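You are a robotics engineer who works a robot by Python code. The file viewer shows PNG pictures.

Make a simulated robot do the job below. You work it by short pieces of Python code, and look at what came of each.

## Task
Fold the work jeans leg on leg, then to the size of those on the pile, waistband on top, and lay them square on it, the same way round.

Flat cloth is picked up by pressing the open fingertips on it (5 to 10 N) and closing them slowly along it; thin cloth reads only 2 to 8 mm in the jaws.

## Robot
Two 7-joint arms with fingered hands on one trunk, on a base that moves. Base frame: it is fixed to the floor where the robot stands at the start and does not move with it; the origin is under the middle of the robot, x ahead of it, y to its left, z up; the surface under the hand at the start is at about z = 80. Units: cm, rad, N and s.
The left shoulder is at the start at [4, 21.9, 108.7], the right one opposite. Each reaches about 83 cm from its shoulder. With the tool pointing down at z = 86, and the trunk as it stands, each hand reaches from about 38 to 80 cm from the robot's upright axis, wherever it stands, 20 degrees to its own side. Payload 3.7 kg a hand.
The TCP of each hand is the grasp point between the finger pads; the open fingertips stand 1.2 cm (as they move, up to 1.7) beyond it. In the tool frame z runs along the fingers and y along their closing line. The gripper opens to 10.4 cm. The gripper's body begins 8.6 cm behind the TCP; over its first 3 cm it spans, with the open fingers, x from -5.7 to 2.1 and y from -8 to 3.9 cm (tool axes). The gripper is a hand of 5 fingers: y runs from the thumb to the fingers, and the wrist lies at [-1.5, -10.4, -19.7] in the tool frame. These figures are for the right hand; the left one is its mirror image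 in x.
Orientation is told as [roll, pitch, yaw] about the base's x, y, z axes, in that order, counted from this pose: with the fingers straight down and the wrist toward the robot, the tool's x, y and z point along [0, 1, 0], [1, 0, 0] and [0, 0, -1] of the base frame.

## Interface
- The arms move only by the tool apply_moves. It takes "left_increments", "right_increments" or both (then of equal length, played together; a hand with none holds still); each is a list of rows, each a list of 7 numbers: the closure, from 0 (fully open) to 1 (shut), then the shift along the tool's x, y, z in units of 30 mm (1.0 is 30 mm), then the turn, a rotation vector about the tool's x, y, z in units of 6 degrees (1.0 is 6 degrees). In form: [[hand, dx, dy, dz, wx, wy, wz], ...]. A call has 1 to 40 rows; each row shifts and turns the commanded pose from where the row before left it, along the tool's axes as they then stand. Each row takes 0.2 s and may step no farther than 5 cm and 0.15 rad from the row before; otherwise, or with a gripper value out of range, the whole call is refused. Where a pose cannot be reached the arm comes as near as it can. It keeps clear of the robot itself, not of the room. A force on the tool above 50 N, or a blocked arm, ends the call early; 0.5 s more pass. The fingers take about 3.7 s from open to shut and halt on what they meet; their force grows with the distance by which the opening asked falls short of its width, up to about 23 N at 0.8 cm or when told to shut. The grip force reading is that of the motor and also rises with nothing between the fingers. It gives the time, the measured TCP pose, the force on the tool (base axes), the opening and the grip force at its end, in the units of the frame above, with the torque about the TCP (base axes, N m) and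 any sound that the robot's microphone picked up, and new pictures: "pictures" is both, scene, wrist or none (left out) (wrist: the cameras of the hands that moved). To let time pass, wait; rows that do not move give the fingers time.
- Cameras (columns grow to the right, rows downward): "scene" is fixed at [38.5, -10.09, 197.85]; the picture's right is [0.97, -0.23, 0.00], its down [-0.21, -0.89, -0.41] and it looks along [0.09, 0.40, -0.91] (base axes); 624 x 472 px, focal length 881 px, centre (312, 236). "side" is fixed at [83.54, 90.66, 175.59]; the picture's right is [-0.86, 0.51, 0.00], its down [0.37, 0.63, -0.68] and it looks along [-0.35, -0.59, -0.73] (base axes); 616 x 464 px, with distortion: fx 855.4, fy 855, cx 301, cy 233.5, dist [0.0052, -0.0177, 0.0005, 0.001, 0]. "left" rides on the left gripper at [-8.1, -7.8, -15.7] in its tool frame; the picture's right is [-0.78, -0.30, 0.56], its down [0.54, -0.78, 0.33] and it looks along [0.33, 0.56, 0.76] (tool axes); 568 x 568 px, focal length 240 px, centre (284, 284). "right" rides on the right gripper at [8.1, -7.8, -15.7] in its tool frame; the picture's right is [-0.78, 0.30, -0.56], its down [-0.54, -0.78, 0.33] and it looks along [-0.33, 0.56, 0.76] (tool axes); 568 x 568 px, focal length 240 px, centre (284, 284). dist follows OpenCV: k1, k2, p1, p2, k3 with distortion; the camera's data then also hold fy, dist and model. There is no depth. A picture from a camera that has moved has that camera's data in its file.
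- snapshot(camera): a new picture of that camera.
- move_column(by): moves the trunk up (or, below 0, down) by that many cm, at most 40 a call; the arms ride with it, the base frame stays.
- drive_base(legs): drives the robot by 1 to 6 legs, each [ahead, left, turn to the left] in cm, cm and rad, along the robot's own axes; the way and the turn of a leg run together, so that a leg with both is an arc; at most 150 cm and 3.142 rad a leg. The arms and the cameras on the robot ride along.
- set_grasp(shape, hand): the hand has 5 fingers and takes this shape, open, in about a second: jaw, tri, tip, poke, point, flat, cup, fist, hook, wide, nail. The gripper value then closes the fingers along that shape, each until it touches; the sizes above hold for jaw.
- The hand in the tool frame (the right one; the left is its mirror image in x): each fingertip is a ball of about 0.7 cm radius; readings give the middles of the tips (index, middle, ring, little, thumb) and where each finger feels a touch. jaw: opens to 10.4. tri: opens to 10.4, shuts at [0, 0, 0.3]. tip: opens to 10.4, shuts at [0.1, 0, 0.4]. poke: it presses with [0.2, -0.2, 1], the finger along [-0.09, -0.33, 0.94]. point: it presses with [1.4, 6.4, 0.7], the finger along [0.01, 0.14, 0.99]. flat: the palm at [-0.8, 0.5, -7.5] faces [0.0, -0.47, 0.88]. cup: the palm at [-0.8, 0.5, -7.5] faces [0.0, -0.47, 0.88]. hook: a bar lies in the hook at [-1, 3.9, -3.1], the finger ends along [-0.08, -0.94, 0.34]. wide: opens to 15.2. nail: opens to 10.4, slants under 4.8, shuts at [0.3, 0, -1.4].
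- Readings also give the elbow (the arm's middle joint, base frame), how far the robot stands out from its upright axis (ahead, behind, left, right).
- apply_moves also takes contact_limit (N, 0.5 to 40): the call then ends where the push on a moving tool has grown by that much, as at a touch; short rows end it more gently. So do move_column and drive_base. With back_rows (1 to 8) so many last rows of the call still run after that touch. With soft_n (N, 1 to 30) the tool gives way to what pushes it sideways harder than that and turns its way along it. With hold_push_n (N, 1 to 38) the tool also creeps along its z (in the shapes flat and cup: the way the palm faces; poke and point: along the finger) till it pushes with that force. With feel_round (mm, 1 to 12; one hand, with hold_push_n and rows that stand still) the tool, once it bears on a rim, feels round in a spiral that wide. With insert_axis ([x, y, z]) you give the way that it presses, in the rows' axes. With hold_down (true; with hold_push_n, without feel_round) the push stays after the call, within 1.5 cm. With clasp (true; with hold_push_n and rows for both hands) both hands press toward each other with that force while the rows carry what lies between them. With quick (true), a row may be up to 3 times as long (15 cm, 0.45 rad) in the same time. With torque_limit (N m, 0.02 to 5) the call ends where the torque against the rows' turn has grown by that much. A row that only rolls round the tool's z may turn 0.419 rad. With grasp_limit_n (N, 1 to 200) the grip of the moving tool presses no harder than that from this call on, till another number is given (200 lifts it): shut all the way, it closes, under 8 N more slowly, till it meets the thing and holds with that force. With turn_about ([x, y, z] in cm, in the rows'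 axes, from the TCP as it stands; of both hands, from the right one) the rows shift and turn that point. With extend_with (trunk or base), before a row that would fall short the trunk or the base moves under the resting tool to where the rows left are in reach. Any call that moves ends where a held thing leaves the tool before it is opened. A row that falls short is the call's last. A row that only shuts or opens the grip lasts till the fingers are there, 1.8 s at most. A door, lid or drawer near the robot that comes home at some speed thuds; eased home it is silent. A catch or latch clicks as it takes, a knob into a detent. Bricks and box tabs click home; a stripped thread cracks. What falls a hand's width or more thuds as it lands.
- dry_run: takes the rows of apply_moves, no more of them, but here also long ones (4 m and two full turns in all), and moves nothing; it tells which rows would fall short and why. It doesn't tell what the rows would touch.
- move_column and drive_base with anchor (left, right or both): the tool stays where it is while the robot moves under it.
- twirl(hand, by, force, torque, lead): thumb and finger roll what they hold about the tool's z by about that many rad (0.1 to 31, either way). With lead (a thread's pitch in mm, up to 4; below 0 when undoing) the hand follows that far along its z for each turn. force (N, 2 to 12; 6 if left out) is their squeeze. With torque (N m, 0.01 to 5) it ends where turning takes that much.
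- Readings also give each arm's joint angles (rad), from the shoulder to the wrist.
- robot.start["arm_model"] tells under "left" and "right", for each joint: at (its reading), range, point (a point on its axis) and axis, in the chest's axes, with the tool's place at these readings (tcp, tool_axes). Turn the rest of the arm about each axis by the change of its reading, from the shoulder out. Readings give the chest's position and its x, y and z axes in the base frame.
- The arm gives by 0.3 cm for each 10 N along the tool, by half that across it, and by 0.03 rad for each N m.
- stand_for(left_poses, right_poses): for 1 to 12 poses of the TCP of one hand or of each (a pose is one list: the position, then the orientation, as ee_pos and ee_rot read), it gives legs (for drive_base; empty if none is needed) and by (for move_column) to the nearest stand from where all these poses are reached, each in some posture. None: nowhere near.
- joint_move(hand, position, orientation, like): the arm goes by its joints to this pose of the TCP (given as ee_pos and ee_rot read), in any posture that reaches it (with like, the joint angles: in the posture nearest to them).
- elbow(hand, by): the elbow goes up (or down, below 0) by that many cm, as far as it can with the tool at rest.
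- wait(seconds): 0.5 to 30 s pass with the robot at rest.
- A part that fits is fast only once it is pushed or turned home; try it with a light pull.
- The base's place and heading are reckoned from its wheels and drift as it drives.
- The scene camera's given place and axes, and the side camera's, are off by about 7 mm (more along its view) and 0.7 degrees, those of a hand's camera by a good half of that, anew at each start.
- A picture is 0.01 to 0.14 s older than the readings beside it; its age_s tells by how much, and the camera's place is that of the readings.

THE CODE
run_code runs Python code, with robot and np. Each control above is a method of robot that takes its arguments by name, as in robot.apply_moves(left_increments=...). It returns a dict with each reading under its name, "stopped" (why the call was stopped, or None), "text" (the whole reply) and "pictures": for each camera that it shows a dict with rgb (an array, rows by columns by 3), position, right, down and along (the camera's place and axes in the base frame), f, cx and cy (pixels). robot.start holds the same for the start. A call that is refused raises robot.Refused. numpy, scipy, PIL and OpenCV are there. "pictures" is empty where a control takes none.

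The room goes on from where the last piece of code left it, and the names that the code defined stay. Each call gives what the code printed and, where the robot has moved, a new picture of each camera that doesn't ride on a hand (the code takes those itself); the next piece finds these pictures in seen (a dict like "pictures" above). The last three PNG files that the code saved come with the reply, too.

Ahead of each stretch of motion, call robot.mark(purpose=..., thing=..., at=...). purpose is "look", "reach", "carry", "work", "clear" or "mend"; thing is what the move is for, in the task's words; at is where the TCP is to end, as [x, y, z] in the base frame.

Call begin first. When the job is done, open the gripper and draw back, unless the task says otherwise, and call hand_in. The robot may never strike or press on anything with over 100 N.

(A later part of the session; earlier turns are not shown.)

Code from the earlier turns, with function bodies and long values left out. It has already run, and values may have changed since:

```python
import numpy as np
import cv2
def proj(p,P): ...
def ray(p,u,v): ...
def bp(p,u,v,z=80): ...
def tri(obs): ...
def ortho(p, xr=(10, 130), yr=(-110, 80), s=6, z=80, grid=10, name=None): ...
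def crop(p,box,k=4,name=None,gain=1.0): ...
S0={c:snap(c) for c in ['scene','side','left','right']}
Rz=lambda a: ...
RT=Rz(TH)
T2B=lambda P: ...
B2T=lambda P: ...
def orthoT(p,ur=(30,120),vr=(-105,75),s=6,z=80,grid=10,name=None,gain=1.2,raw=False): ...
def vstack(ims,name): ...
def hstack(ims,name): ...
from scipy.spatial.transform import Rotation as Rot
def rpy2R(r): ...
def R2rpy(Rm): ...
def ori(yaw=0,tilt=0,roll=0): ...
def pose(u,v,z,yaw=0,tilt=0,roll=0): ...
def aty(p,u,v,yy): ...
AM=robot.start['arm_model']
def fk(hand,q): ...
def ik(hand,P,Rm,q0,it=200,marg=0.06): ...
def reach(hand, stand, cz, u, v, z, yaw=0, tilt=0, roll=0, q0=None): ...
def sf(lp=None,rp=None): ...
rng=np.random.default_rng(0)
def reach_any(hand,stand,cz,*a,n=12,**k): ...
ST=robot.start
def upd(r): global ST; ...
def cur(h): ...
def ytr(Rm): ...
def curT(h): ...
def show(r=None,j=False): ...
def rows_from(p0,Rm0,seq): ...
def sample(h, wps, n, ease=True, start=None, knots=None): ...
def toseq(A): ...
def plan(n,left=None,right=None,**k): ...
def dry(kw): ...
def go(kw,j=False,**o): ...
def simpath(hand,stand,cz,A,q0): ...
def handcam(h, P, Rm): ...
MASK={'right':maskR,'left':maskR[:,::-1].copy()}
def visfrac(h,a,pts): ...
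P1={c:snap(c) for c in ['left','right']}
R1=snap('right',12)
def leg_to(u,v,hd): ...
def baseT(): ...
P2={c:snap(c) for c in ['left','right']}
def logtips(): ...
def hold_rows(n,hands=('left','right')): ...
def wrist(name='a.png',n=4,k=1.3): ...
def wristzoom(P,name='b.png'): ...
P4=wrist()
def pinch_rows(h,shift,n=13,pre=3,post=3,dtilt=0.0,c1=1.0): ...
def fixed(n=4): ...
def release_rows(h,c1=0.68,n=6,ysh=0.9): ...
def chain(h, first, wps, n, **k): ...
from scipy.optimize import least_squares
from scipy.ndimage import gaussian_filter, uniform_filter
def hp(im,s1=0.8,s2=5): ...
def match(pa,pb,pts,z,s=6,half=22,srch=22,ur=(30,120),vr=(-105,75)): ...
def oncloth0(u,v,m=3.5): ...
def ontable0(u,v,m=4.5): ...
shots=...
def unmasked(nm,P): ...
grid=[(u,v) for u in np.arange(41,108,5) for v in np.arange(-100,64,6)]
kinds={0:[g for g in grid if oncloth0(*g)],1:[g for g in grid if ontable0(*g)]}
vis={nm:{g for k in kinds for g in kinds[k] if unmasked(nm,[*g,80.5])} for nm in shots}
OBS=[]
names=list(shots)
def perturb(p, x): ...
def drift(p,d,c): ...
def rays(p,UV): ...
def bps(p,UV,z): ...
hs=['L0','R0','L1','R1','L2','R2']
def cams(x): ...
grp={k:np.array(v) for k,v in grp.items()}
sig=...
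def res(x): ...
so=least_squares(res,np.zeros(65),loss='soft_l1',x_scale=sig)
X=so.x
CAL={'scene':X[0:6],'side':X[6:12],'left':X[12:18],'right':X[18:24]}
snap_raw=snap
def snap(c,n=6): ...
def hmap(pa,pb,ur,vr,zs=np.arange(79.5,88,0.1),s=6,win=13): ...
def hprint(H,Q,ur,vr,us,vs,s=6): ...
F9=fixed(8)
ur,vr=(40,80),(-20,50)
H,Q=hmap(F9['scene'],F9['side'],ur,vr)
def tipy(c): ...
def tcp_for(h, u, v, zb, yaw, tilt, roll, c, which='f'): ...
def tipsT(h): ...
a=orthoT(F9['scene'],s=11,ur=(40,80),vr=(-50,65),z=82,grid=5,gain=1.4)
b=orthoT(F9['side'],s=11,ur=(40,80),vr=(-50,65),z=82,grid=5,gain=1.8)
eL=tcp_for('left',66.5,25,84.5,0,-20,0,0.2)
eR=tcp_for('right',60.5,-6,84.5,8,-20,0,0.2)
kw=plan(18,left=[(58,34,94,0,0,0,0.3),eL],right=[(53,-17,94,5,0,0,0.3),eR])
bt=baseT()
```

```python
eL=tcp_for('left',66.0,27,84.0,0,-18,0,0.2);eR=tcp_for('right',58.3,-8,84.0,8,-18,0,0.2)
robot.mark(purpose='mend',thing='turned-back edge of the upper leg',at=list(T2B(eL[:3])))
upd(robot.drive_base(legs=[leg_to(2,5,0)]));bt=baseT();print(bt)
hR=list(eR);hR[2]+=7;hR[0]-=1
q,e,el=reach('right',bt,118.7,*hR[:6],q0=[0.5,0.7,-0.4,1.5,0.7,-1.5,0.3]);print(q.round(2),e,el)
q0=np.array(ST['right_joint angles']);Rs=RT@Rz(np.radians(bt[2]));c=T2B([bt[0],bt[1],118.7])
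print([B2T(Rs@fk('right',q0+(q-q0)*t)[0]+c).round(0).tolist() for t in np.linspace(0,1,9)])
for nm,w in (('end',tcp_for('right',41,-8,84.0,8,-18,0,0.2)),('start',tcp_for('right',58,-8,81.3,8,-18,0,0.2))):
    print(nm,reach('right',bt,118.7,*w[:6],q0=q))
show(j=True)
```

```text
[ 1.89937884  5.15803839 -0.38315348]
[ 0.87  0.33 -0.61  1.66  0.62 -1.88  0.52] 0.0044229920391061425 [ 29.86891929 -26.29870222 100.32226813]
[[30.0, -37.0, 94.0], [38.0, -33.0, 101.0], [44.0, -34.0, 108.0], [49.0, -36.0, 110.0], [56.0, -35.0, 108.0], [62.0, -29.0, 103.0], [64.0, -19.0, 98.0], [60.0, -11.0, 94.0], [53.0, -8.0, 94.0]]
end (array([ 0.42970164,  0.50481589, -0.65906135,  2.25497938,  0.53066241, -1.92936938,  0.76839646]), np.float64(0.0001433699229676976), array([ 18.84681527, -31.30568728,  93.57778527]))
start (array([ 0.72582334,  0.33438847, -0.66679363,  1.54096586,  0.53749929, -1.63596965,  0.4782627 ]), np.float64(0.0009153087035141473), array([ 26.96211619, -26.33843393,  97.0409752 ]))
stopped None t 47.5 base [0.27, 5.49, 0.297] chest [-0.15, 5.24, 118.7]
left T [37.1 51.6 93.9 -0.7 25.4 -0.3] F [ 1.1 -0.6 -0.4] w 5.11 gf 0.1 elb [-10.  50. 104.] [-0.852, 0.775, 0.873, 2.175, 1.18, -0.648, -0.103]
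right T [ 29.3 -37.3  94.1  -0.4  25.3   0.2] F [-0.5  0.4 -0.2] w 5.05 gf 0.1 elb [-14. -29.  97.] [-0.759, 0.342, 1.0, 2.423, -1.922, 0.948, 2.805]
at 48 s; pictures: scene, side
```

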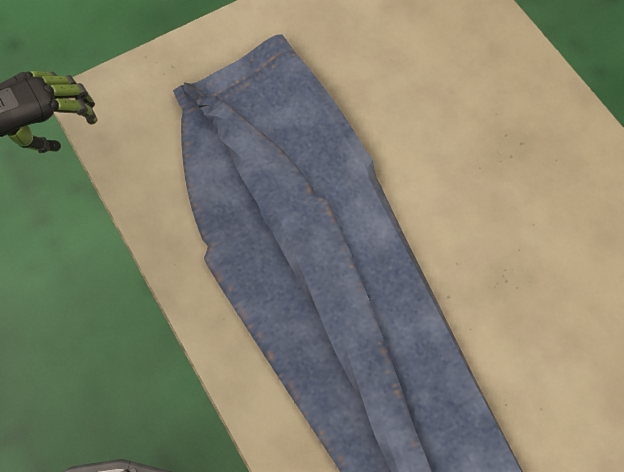

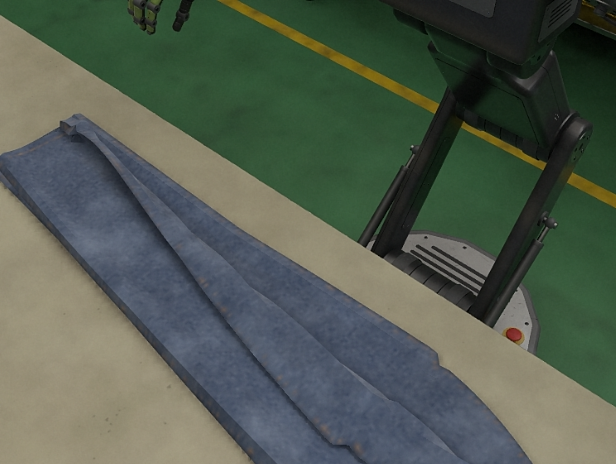

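```python
p=pose(*hR[:6])
upd(robot.joint_move(hand='right',position=p[:3],orientation=p[3:],like=list(map(float,q))));show(j=True)
kw=plan(16,left=[(53,35,93,0,0,0,0.3),eL],right=[eR])
d=dry(kw)
if 'every row' in d['text']:
    go(kw,j=True);print(tipsT('left').round(1),tipsT('right').round(1))
    P10=wrist(n=6);F10=fixed()
    for h,ur,vr in (('left',(40,80),(5,40)),('right',(40,80),(-20,15))):
        H,Q=hmap(P10[h],F9['side'],ur,vr,win=17)
        hprint(H,Q,ur,vr,np.arange(69,44,-3),np.arange(vr[1]-5,vr[0],-5))
```

```text
stopped None t 52.7 base [0.28, 5.49, 0.297] chest [0.15, 5.41, 118.69]
left T [37.3 51.7 93.8 -0.7 25.3 -0.3] F [ 0.4 -0.2 -0.6] w 5.11 gf 0.0 elb [-10.  50. 104.] [-0.853, 0.773, 0.874, 2.176, 1.18, -0.648, -0.105]
right T [ 52.9  -8.3  93.5   7.8 -18.    0. ] F [-0.2 -0.7  0.3] w 5.05 gf 0.1 elb [ 30. -26. 100.] [0.862, 0.325, -0.595, 1.655, 0.614, -1.883, 0.511]
DRY: every row is in reach
left fingertips at the last pose, as now bent (base frame): [[53.5, 44.1, 85.3], [53.0, 45.7, 85.3], [52.7, 47.4, 85.6], [52.7, 49.0, 86.7], [47.3, 42.8, 87.4]]
right fingertips at the last pose, as now bent (base frame): [[56.2, 9.9, 85.3], [57.0, 8.4, 85.3], [57.9, 6.9, 85.7], [59.0, 5.8, 86.8], [50.8, 6.7, 87.5]]
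stopped None t 57.1 base [0.28, 5.49, 0.297] chest [0.39, 5.38, 118.7]
left T [ 61.3  26.7  86.7   0.  -17.9   0. ] F [-0.6 -0.2  0.6] w 8.18 gf 0.0 elb [ 30.  39. 103.] [0.935, 0.426, -0.675, 1.223, 0.667, -1.529, 0.41]
right T [ 53.8  -8.4  86.7   8.2 -18.1   0.1] F [-0.3 -0.3  0.5] w 8.32 gf 0.1 elb [ 28. -26.  98.] [0.764, 0.328, -0.635, 1.574, 0.555, -1.712, 0.475]
  > left joints allow a turn about the tool's z of: [1.047, -1.396]
  > right joints allow a turn about the tool's z of: [1.92, -1.745]
[[65.8 26.1 84.9]
 [65.9 27.9 84.8]
 [65.8 29.5 85.1]
 [66.4 30.9 86.6]
 [56.6 26.8 87.9]] [[ 58.3  -7.2  84.7]
 [ 58.3  -8.9  84.8]
 [ 58.8 -10.5  85.2]
 [ 59.4 -11.8  86.7]
 [ 49.1  -9.2  87.9]]
   u\v    35    30    25    20    15    10
  69.0     .     .     .  82.3     .     .
  66.0     .     .  82.5     .     .     .
  63.0  84.6     .  82.7  82.8  82.7  82.4
  60.0     .     .     .     .     .  82.6
  57.0     .  87.9  83.3     .     .     .
  54.0     .     .  82.8     .     .     .
  51.0     .     .  87.9  87.9     .     .
  48.0     .     .  86.7  85.2     .     .
  45.0  81.7     .  83.5     .     .     .
   u\v    10     5     0    -5   -10   -15
  69.0  80.0  80.4  80.4  80.3  79.8  85.9
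  66.0  81.7  81.7     .     .  86.9     .
  63.0  81.4  81.3  81.4  81.3     .     .
  60.0  81.8  81.8  81.8  81.4     .     .
  57.0  83.0  83.0     .  82.2  82.7     .
  54.0  82.3  81.6  82.5  82.7  82.9  84.9
  51.0  81.1  81.1     .  81.5  81.2  84.6
  48.0     .  81.5  81.5  81.6     .  79.6
  45.0     .  80.9  80.8  80.7  80.5  80.5
at 57 s; pictures: scene, side, a.png
```

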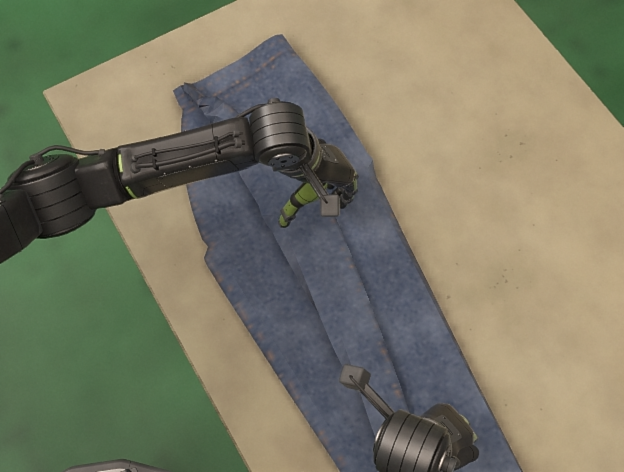

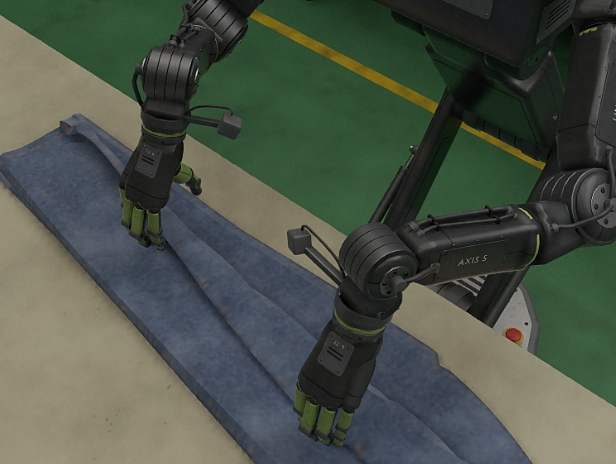

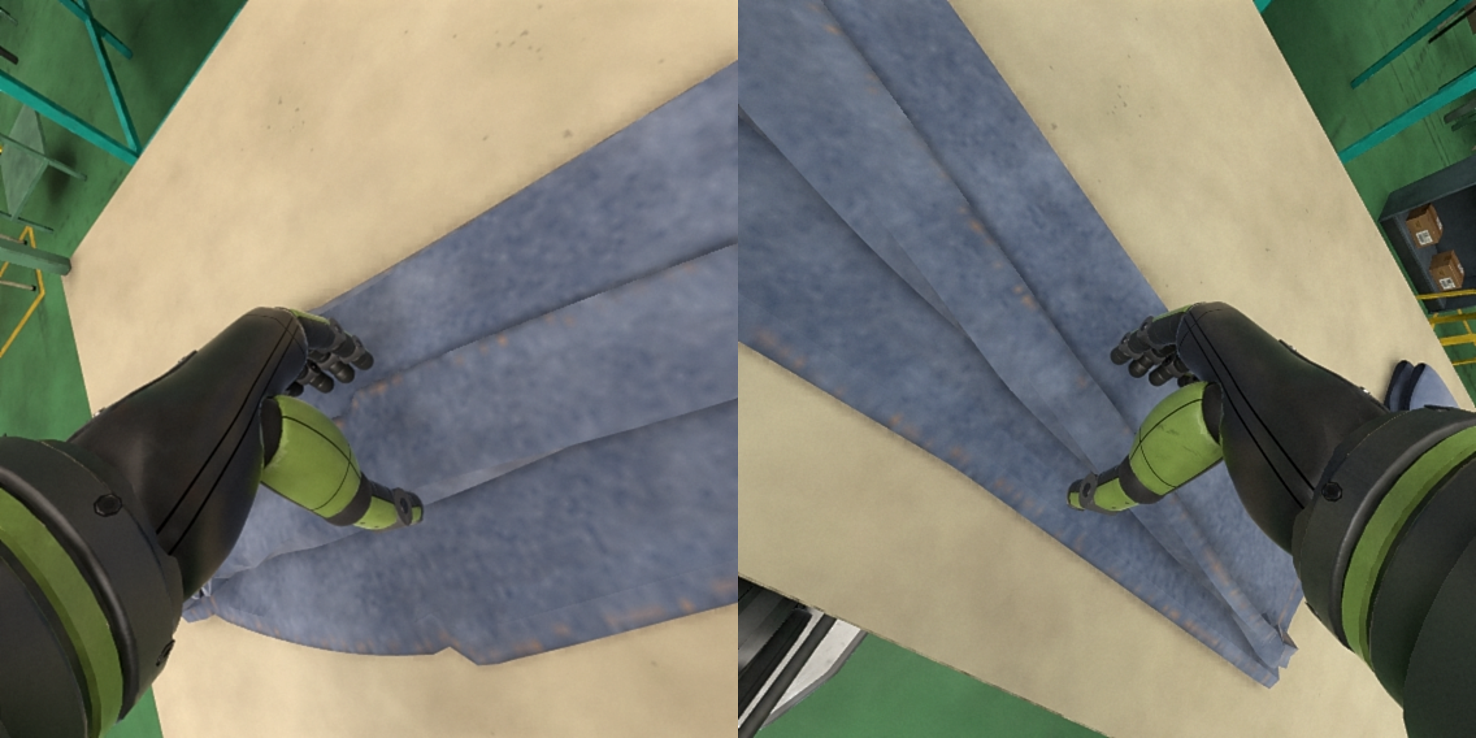

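```python
def pnp(p,ref,pts3,thr=0.6,half=14,srch=16,rs=0.006):
    P3=[];UV=[]
    pts3=np.array(pts3)
    for z in np.unique((pts3[:,2]*2).round()/2):
        sel=pts3[(pts3[:,2]*2).round()/2==z]
        M=match(ref,p,[tuple(q[:2]) for q in sel],z,half=half,srch=srch,ur=(25,125),vr=(-115,75))
        for m in M:
            if m[4]<thr: continue
            zz=sel[np.argmin(np.linalg.norm(sel[:,:2]-m[:2],axis=1)),2]
            P3.append(bps(ref,proj(ref,T2B([m[0],m[1],z])),zz)[0]);UV.append(proj(p,T2B([m[2],m[3],z])))
    P3=np.array(P3);UV=np.array(UV)
    if len(P3)<4: return None
    f=lambda x:np.r_[((proj(perturb(p,x),P3)-UV)/0.7).ravel(),x[:3]/rs,x[3:]/1.0]
    s=least_squares(f,np.zeros(6),loss='soft_l1');q=perturb(p,s.x)
    print('n',len(P3),'med',np.median(abs(s.fun[:-6])).round(2),'shift',B2T(q['position']-p['position']).round(2),'rot',np.degrees(s.x[:3]).round(2))
    return q
ur,vr=(40,80),(-20,50)
H,Q=hmap(F9['scene'],F9['side'],ur,vr,win=21)
pts3=[]
for u in np.arange(47,70,1.5):
    for v in np.arange(-14,38,2.5):
        i,j=int((ur[1]-u)*6),int((vr[1]-v)*6)
        if Q[i,j]>0.7 and np.ptp(H[i-8:i+9,j-8:j+9])<0.55 and H[i,j]>80.6: pts3.append((u,v,H[i,j]))
print(len(pts3))
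qL=pnp(P10['left'],F9['scene'],pts3);qR=pnp(P10['right'],F9['scene'],pts3)
# the same for the moment when the fingertips stood on the table
sc0=perturb(S0['scene'],CAL['scene']);L0c=cams(X)['L0']
g=[(u,v,80.85) for u in np.arange(76,100,2) for v in np.arange(-42,54,2.5) if oncloth0(u,v,3)]
pnp(perturb(P4['left'],CAL['left']),sc0,[a for a in g if 25<a[1]<48]);pnp(perturb(P4['right'],CAL['right']),cams(X)['R2'],[a for a in g if -40<a[1]<-15]);
```

```text
120
n 70 med 0.5 shift [-0.42  0.   -0.28] rot [-0.76 -0.03 -0.48]
n 45 med 0.3 shift [ 0.02 -0.38  0.22] rot [ 0.35 -0.23 -0.6 ]
n 16 med 0.39 shift [-1.33  0.33 -0.18] rot [-1.93 -0.24 -0.01]
n 18 med 0.35 shift [-0.72  0.79  0.27] rot [ 0.1  -0.09 -0.87]
at 57 s; pictures: none, as the robot has not moved
```

```python
robot.mark(purpose='mend',thing='turned-back edge of the upper leg',at=list(T2B([40,27,86])))
fl=lambda u,z,v=27:tcp_for('left',u,v,z,0,-18,0,0.2)
fr=lambda u,z,v=-8:tcp_for('right',u,v,z,8,-18,0,0.2)
kw=plan(14,left=[fl(65.9,81.75),fl(63.5,81.75),fl(59,82.2)],right=[fr(58.2,81.15),fr(56.5,81.15),fr(54.2,81.5)],knots=[0,0.35,0.6,1])
go(kw);print(tipsT('left').round(1)[:2],tipsT('right').round(1)[:2])
P11=wrist()
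```

```text
stopped None t 60.4 base [0.28, 5.49, 0.297] chest [0.34, 5.36, 118.7]
left T [ 54.6  26.8  84.8   0.  -18.    0. ] F [-0.1 -0.4  0.3] w 8.18 gf 0.1 elb [26. 42. 99.] 
right T [ 49.7  -8.4  84.1   8.1 -18.1   0.1] F [-0.1 -0.5  0.4] w 8.32 gf 0.1 elb [ 25. -28.  96.] 
  > left joints allow a turn about the tool's z of: [1.745, -1.92]
  > right joints allow a turn about the tool's z of: [0.698, -2.094]
[[59.1 26.2 82.9]
 [59.2 27.9 82.9]] [[54.2 -7.1 82.1]
 [54.2 -8.8 82.2]]
at 60 s; pictures: scene, side, a.png
```

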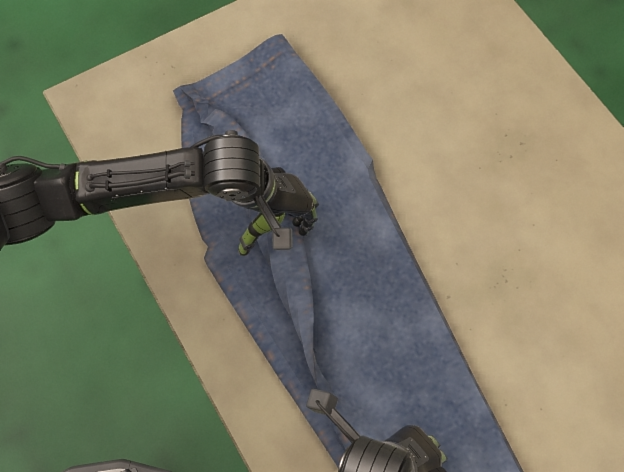

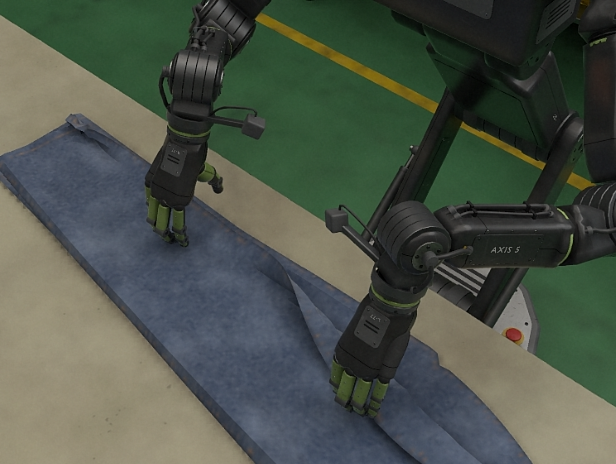

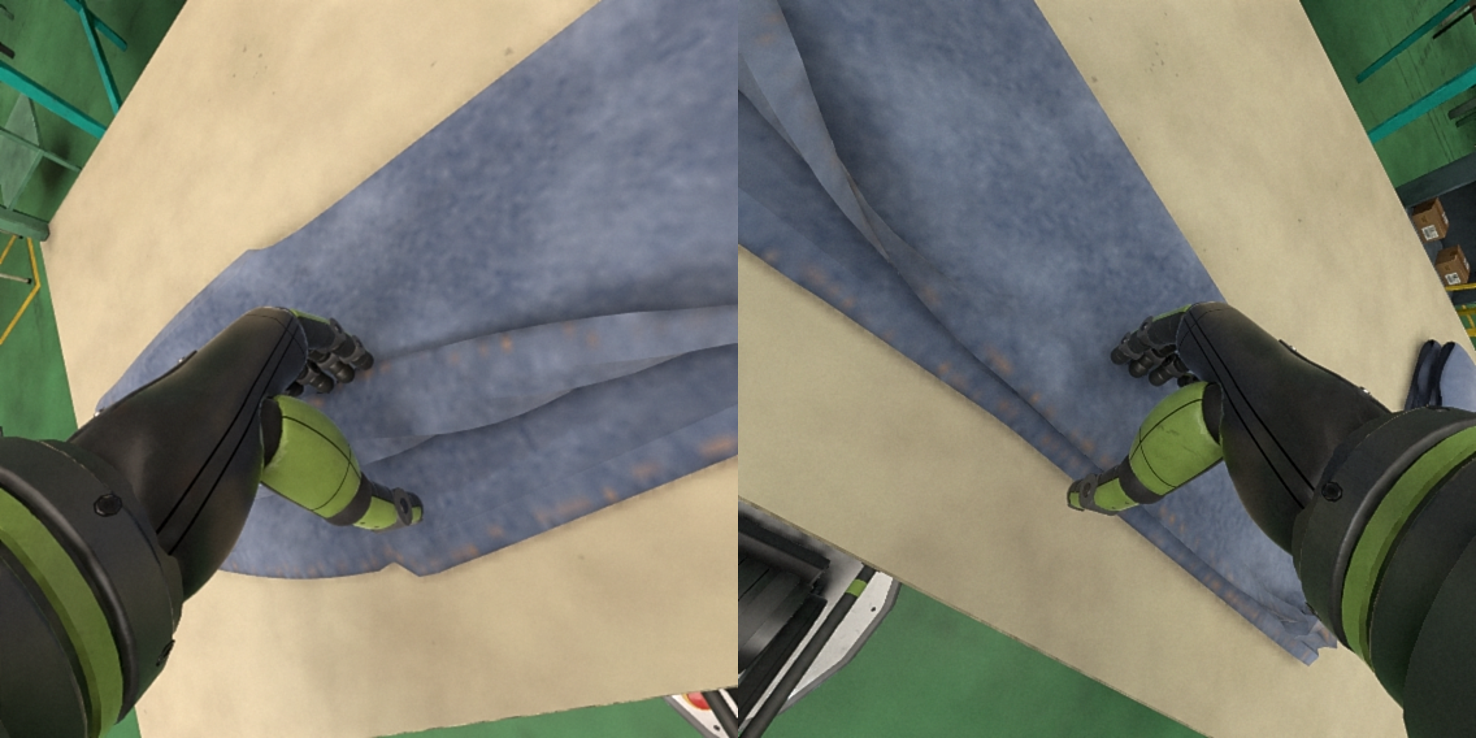

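```python
kw=plan(9,left=[fl(54,82.4),fl(50,83.2),fl(47,86)],right=[tcp_for('right',54.5,-14,90,5,-10,0,0.2)])
go(kw);print(tipsT('left').round(1)[:2],tipsT('right').round(1)[:2])
P12=wrist();F12=fixed()
vstack([orthoT(F12['scene'],s=11,ur=(38,80),vr=(-50,65),z=81.5,grid=5,gain=1.4),orthoT(F12['side'],s=11,ur=(38,80),vr=(-50,65),z=81.5,grid=5,gain=1.8)],'b.png')
```

```text
stopped None t 62.6 base [0.28, 5.49, 0.297] chest [0.32, 5.33, 118.68]
left T [ 42.5  26.7  88.6   0.  -18.    0.1] F [-0.1  0.   0.8] w 8.18 gf 0.1 elb [20. 47. 99.] 
right T [ 49.8 -14.1  92.    5.   -9.8  -0.2] F [-0.3 -0.4 -0.3] w 8.32 gf 0.1 elb [ 24. -32.  97.] 
  > left joints allow a turn about the tool's z of: [3.665, -2.094]
  > right joints allow a turn about the tool's z of: [2.443, -3.316]
[[46.9 26.1 86.8]
 [47.1 27.8 86.7]] [[ 54.5 -13.1  90.7]
 [ 54.5 -14.8  90.8]]
at 63 s; pictures: scene, side, a.png, b.png
```

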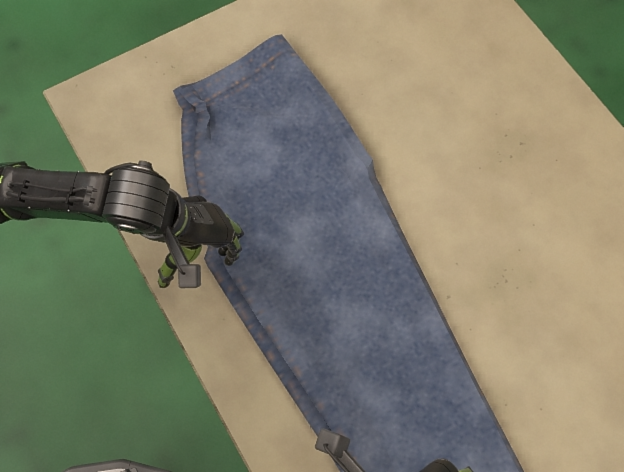

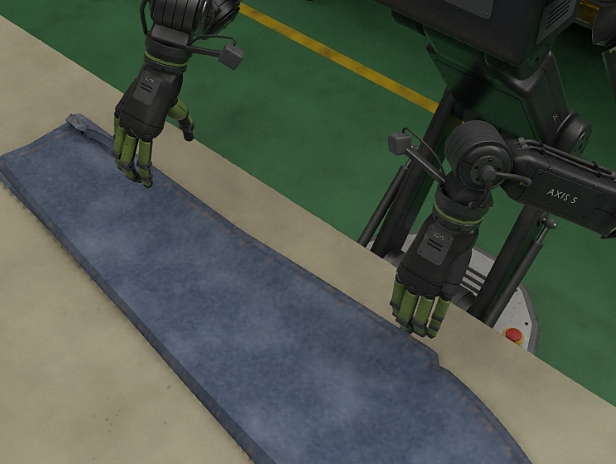

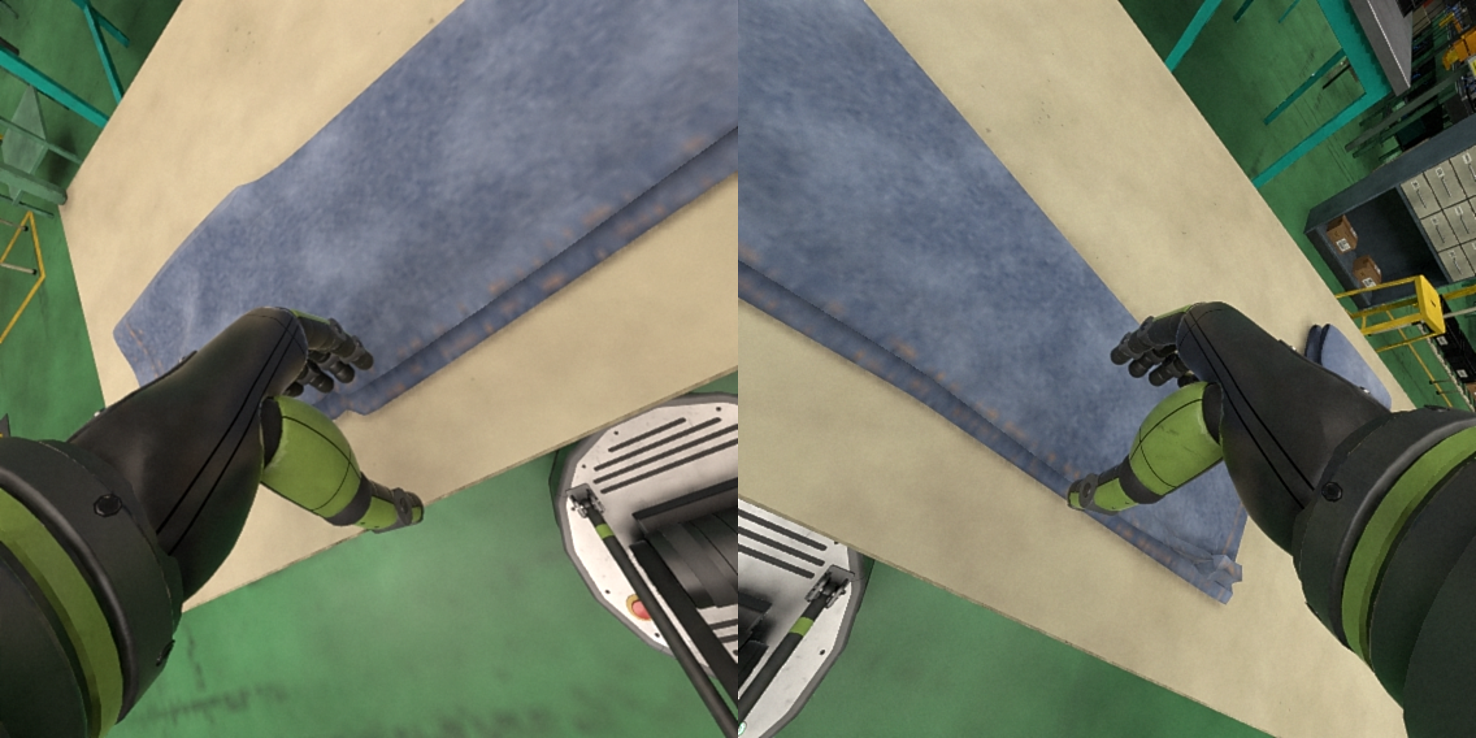

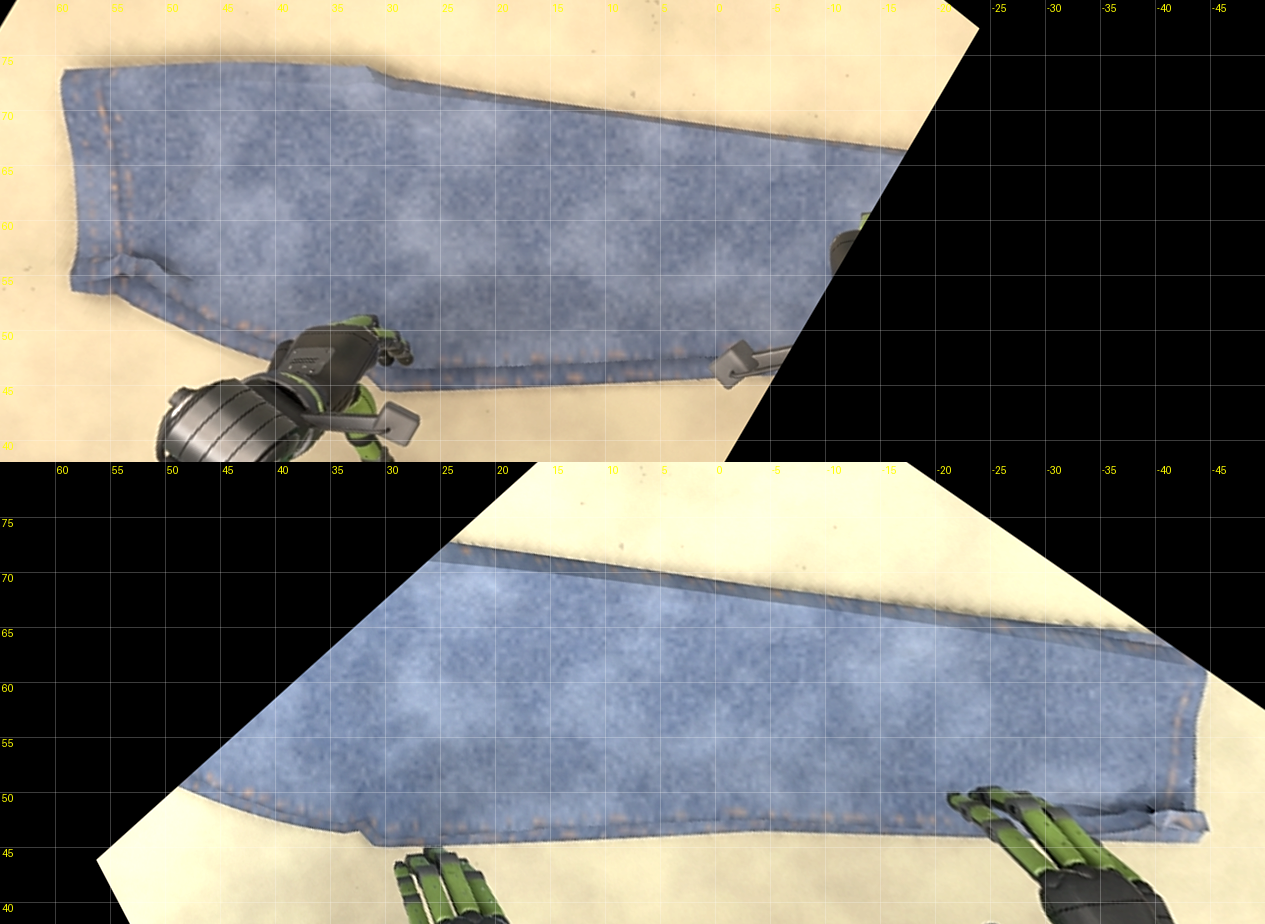

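```python
F12=fixed(12);P12={c:snap(c,12) for c in ('left','right')}
hstack([crop(F12['scene'],(160,60,260,160),6,gain=1.9),crop(F12['side'],(40,90,140,190),6,gain=2.4)],'a.png')
crop(P12['right'],(320,380,420,480),7,'b.png',gain=1.6)
ur,vr=(40,80),(-20,50)
H,Q=hmap(F12['scene'],F12['side'],ur,vr,win=17)
hprint(H,Q,ur,vr,np.arange(73,44,-2),np.arange(40,-14,-5))
```

```text
u\v    40    35    30    25    20    15    10     5     0    -5   -10
  73.0     .     .  84.9     .  80.4  80.4  80.2  80.2  80.1  80.1  80.1
  71.0     .     .     .     .  80.3  80.3  80.3  80.3  80.1  80.0  80.1
  69.0     .     .     .     .  81.8  81.7  80.3  80.3  80.3  80.3  80.3
  67.0     .     .     .  81.4  81.3  81.6  81.7  81.8  81.6  80.4  80.3
  65.0     .     .     .  81.3  81.3  81.3  81.5  81.4  81.6  81.7  81.8
  63.0     .     .  81.3  81.3  81.3  81.3  81.4  81.3  81.3  81.5  81.6
  61.0  85.3     .  81.4  81.4  81.4  81.3  81.4  81.3  81.4  81.4  81.4
  59.0     .  81.4  81.4  81.4  81.4  81.3  81.4  81.3  81.3  81.4     .
  57.0     .  81.4  81.5  81.4  81.3  81.3  81.4  81.3  81.4  81.3     .
  55.0     .  81.4  81.4  81.3  81.3  81.3  81.4  81.3  81.4  81.3     .
  53.0     .  81.4  81.3  81.4  81.4  81.3  81.4  81.3  81.4  81.3     .
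  51.0  82.0     .     .  81.5  81.5  81.4  81.5  81.5  81.6  81.5     .
  49.0     .     .     .  81.8  81.7  81.7  81.6  81.7  81.6  80.7  79.5
  47.0     .  84.3     .  82.0  81.9  81.3  81.3  80.8     .     .     .
  45.0     .     .  80.7     .  80.7  80.7  80.7  80.7     .     .     .
at 63 s; pictures: a.png, b.png
```

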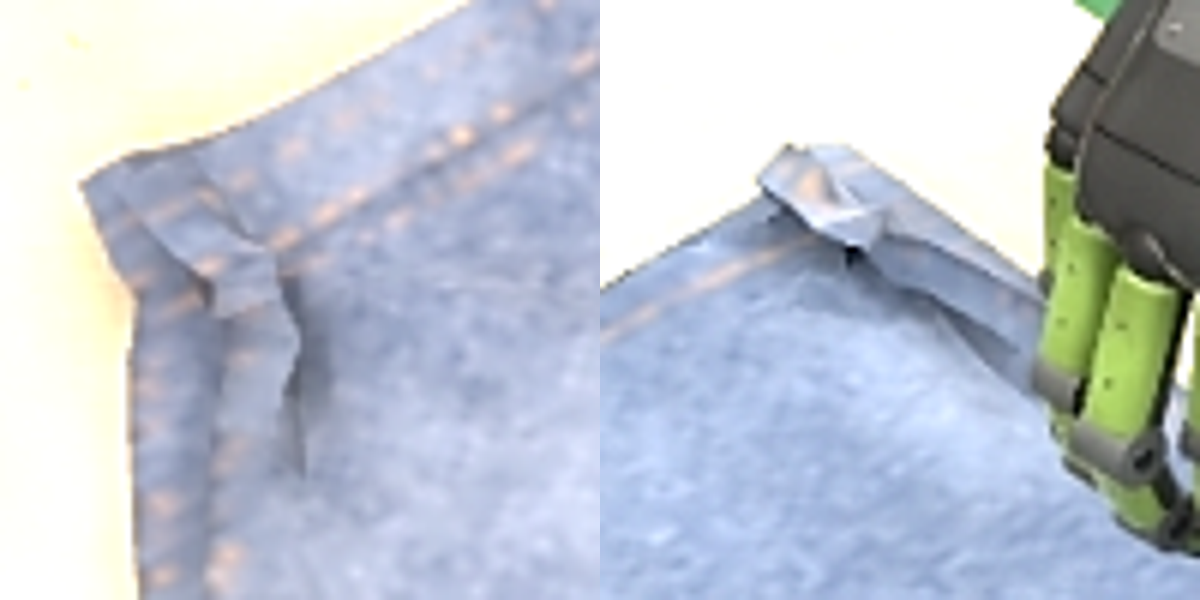

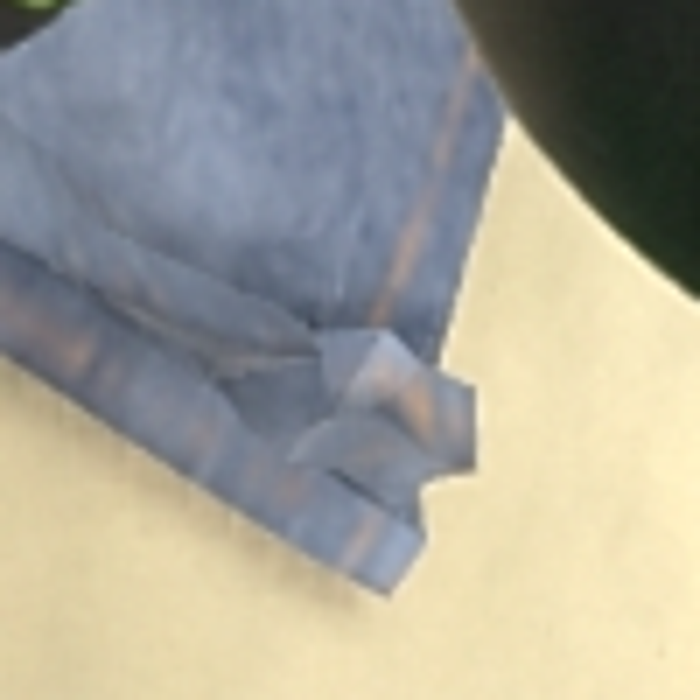

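```python
def ik_best(hand,stand,cz,a,n=14):
    rg=np.array(AM[hand]['range']);best=[]
    for i in range(n):
        q0=np.array([0.5,0.8,-0.3,1.5,0.8,-1.3,0.3])+(rng.standard_normal(7)*0.5 if i else 0)
        q,e,el=reach(hand,stand,cz,*a[:6],q0=np.clip(q0,rg[:,0]+.1,rg[:,1]-.1))
        if e<0.1 and q[5]<0 and el[2]>90: best.append((np.min(np.minimum(q-rg[:,0],rg[:,1]-q)),q,el))
    return max(best,key=lambda b:b[0]) if best else None
def rep(hand,stand,cz,A):
    s=[]
    for a in A:
        b=ik_best(hand,stand,cz,a,8); s.append('X' if b is None else '%.2f'%b[0])
    return s
push2=[(55,-41,81.3,90,0,0),(55,-15,96,90,-15,0),(55,10,85,90,-30,0),(55,17,90,90,-30,0)]
pull2=[(55,-41,81.3,-90,0,0),(55,-15,96,-90,20,0),(55,10,85,-90,40,0),(55,17,90,-90,40,0)]
push3=[(63.5,56,81.3,-90,0,0),(63.5,22,101,-90,-15,0),(63.5,-12,86,-90,-30,0),(63.5,-19,91,-90,-30,0)]
pull3=[(63.5,56,81.3,90,0,0),(63.5,22,101,90,20,0),(63.5,-12,86,90,40,0),(63.5,-19,91,90,40,0)]
for st in ((2,5,0),(10,5,0),(8,-10,0),(10,-20,0),(15,-20,0)):
    print(st,'R push2',rep('right',st,118.7,push2),'L pull2',rep('left',st,118.7,pull2))
for st in ((10,5,0),(15,5,0),(15,15,0),(18,25,0),(20,35,0)):
    print(st,'L push3',rep('left',st,118.7,push3),'R pull3',rep('right',st,118.7,pull3))
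```

```text
(2, 5, 0) R push2 ['X', '0.24', '0.22', 'X'] L pull2 ['X', '0.25', '0.69', '0.54']
(10, 5, 0) R push2 ['0.47', '0.57', '0.39', '0.18'] L pull2 ['X', '0.43', '0.81', '0.73']
(8, -10, 0) R push2 ['0.50', '0.37', 'X', 'X'] L pull2 ['X', '0.84', '0.56', '0.29']
(10, -20, 0) R push2 ['0.76', '0.39', 'X', 'X'] L pull2 ['0.19', '0.81', '0.34', '0.14']
(15, -20, 0) R push2 ['0.78', '0.66', 'X', 'X'] L pull2 ['0.28', '0.60', '0.39', '0.10']
(10, 5, 0) L push3 ['X', '0.27', 'X', 'X'] R pull3 ['X', '0.27', '0.45', '0.27']
(15, 5, 0) L push3 ['X', '0.34', 'X', 'X'] R pull3 ['X', '0.39', '0.55', '0.41']
(15, 15, 0) L push3 ['0.36', '0.44', 'X', 'X'] R pull3 ['X', '0.63', '0.40', '0.08']
(18, 25, 0) L push3 ['0.79', '0.41', 'X', 'X'] R pull3 ['X', '0.66', '0.06', 'X']
(20, 35, 0) L push3 ['0.85', '0.35', 'X', 'X'] R pull3 ['0.23', '0.69', 'X', 'X']
at 63 s; pictures: none, as the robot has not moved
```

```python
robot.mark(purpose='reach',thing='hems of the work jeans',at=list(T2B([54.7,-41,81.3])))
upd(robot.drive_base(legs=[leg_to(11,3,0)]));bt=baseT();print(bt)
wl=[(55,42,99,-15,0,0,0.45)];wr=[(56,-30,92,55,-3,0,0.35),(54.7,-41,85.3,90,0,0,0.45)]
kw=plan(18,left=wl,right=wr);d=dry(kw)
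o=simpath('right',bt,118.7,sample('right',wr,18),ST['right_joint angles']);print(o[-1])
if 'every row' in d['text']:
    go(kw,j=True)
    P13=wrist(n=6);F13=fixed()
    hstack([orthoT(P13['right'],s=18,ur=(38,72),vr=(-55,-20),z=81.3,grid=5,gain=1.5),orthoT(F13['side'],s=18,ur=(38,72),vr=(-55,-20),z=81.3,grid=5,gain=1.7)],'b.png')
```

```text
[10.68050693  2.81490172 -0.09667459]
DRY: every row is in reach
left fingertips at the last pose, as now bent (base frame): [[44.8, 56.1, 98.6], [44.7, 57.8, 98.6], [44.7, 59.5, 98.9], [44.6, 60.9, 100.5], [35.0, 56.3, 98.7]]
right fingertips at the last pose, as now bent (base frame): [[62.4, -18.3, 84.9], [64.0, -17.9, 84.9], [65.6, -17.3, 85.3], [67.0, -16.8, 86.8], [65.9, -27.5, 84.9]]
(np.float64(0.0013207287166205365), array([ 0.62688281,  0.90048999, -0.29799712,  1.08332777,  1.54105085, -1.77337548, -1.6819484 ]), array([ 27.90985676, -43.80644436, 103.47124505]))
stopped None t 68.3 base [9.34, 5.87, 0.302] chest [9.71, 6.05, 118.69]
left T [ 55.   42.   99.  -15.    0.1   0.1] F [ 0.1 -0.4 -0.8] w 5.75 gf 0.0 elb [ 19.  55. 109.] [0.187, 1.223, 0.07, 1.977, 1.269, -1.297, 0.119]
right T [ 54.6 -41.   85.3  89.9  -0.1   0.1] F [-0.3  0.2  0.4] w 5.73 gf 0.1 elb [ 28. -44. 104.] [0.6, 0.915, -0.278, 1.105, 1.55, -1.775, -1.676]
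  > left joints allow a turn about the tool's z of: [3.142, -2.793]
  > right joints allow a turn about the tool's z of: [5.585, -1.571]
at 68 s; pictures: scene, side, a.png, b.png
```

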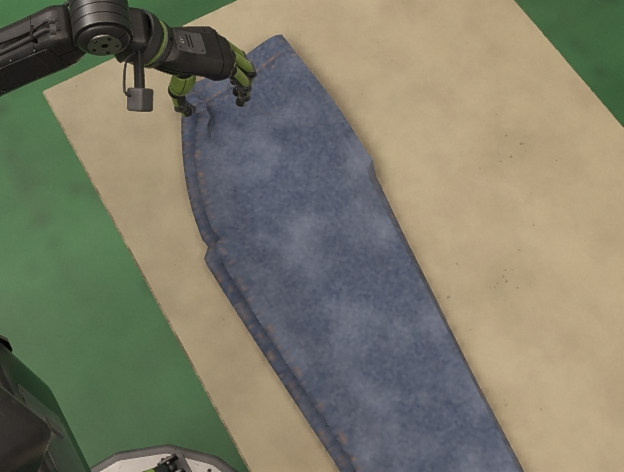

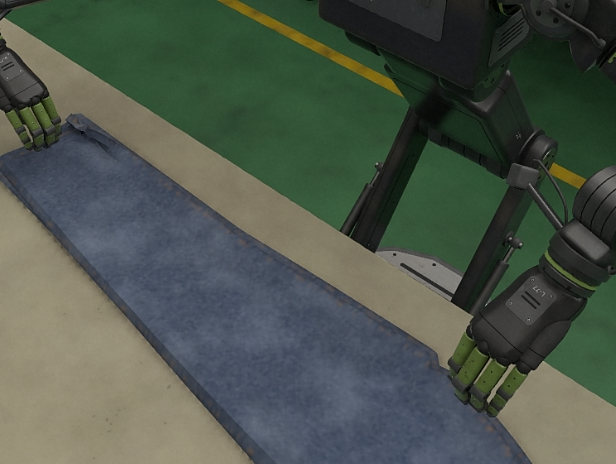

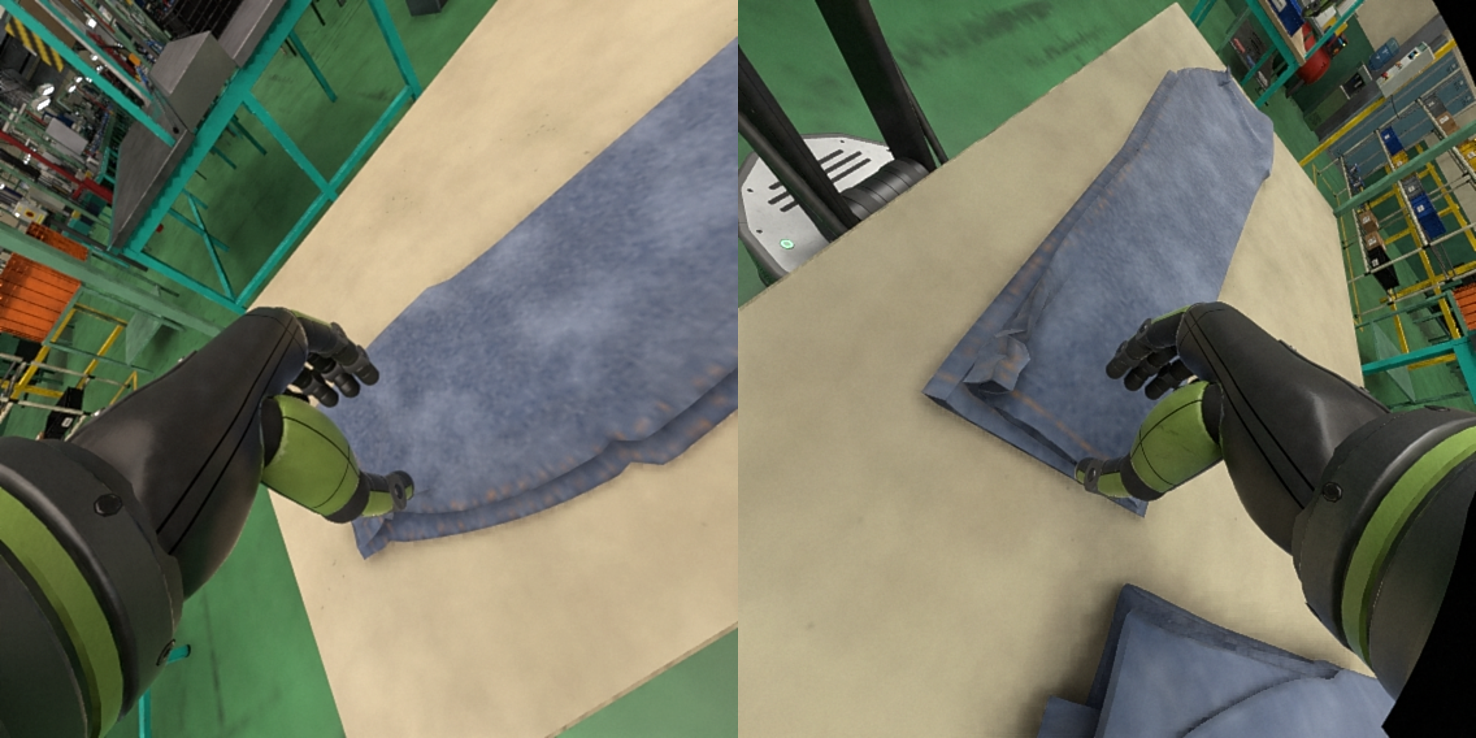

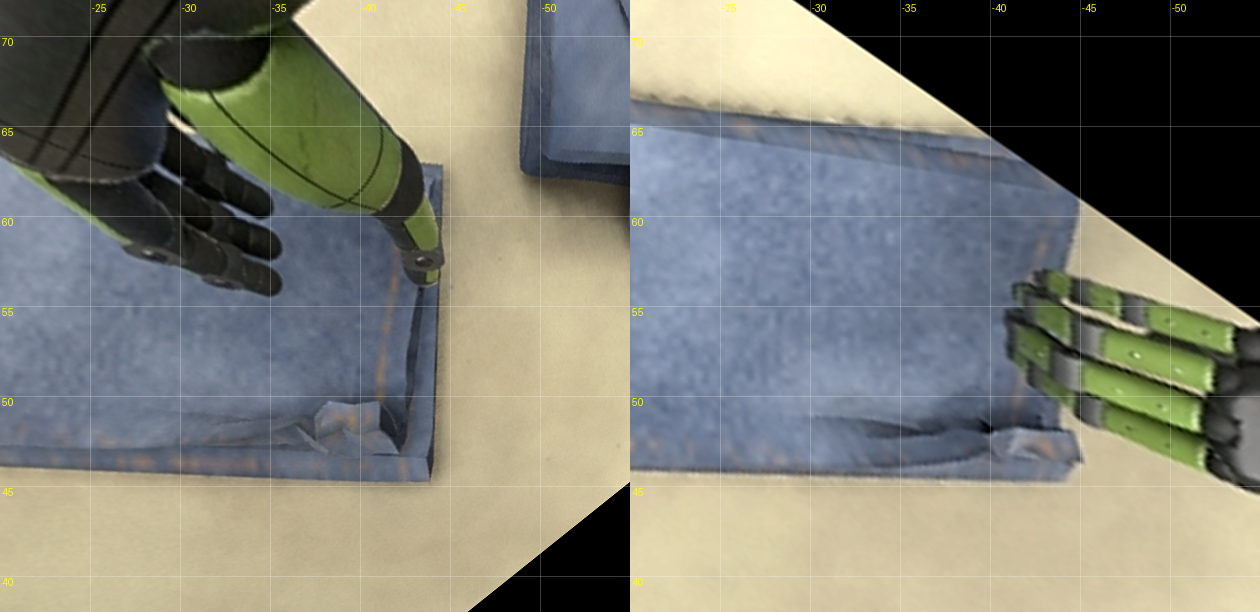

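```python
go(plan(5,right=[(54.2,-41.8,82.2,90,3,0,0.45)]),contact_limit=5)
go(hold_rows(6,('right',)),hold_push_n=7)
def one(h,name='a.png',n=6):
    p=snap(h,n);b=(200,240,400,440) if h=='left' else (168,240,368,440)
    hstack([crop(p,(0,0,568,568),1.27,gain=1.3),crop(p,b,3.6,gain=1.5)],name);return p
p14=one('right');print(tipsT('right').round(2))
```

```text
stopped None t 70.2 base [9.34, 5.87, 0.302] chest [9.71, 6.04, 118.69]
left T [ 54.9  42.   99.  -15.    0.1   0.1] F [ 0.5 -0.5 -0.3] w 5.75 gf 0.0 elb [ 19.  55. 109.] 
right T [ 54.2 -41.8  82.1  89.9   3.1   0.2] F [ 0.   0.  -0.5] w 5.73 gf 0.0 elb [ 28. -43. 103.] 
  > right joints allow a turn about the tool's z of: [5.411, -1.396]
stopped None t 71.6 base [9.34, 5.87, 0.302] chest [9.61, 6.07, 118.67]
left T [ 54.9  42.1  99.  -15.    0.1   0.1] F [ 0.5 -0.6 -0.2] w 5.75 gf 0.0 elb [ 19.  55. 109.] 
right T [ 54.2 -41.7  81.2  89.9   3.5  -0.1] F [-0.7 -0.4  6.5] w 5.7 gf 0.0 elb [ 28. -43. 102.] 
  > right joints allow a turn about the tool's z of: [3.316, -1.396]
[[ 53.63 -38.14  81.14]
 [ 55.33 -38.23  81.01]
 [ 57.05 -38.1   81.45]
 [ 58.44 -37.94  82.8 ]
 [ 54.24 -45.32  80.77]]
at 72 s; pictures: scene, side, a.png
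```

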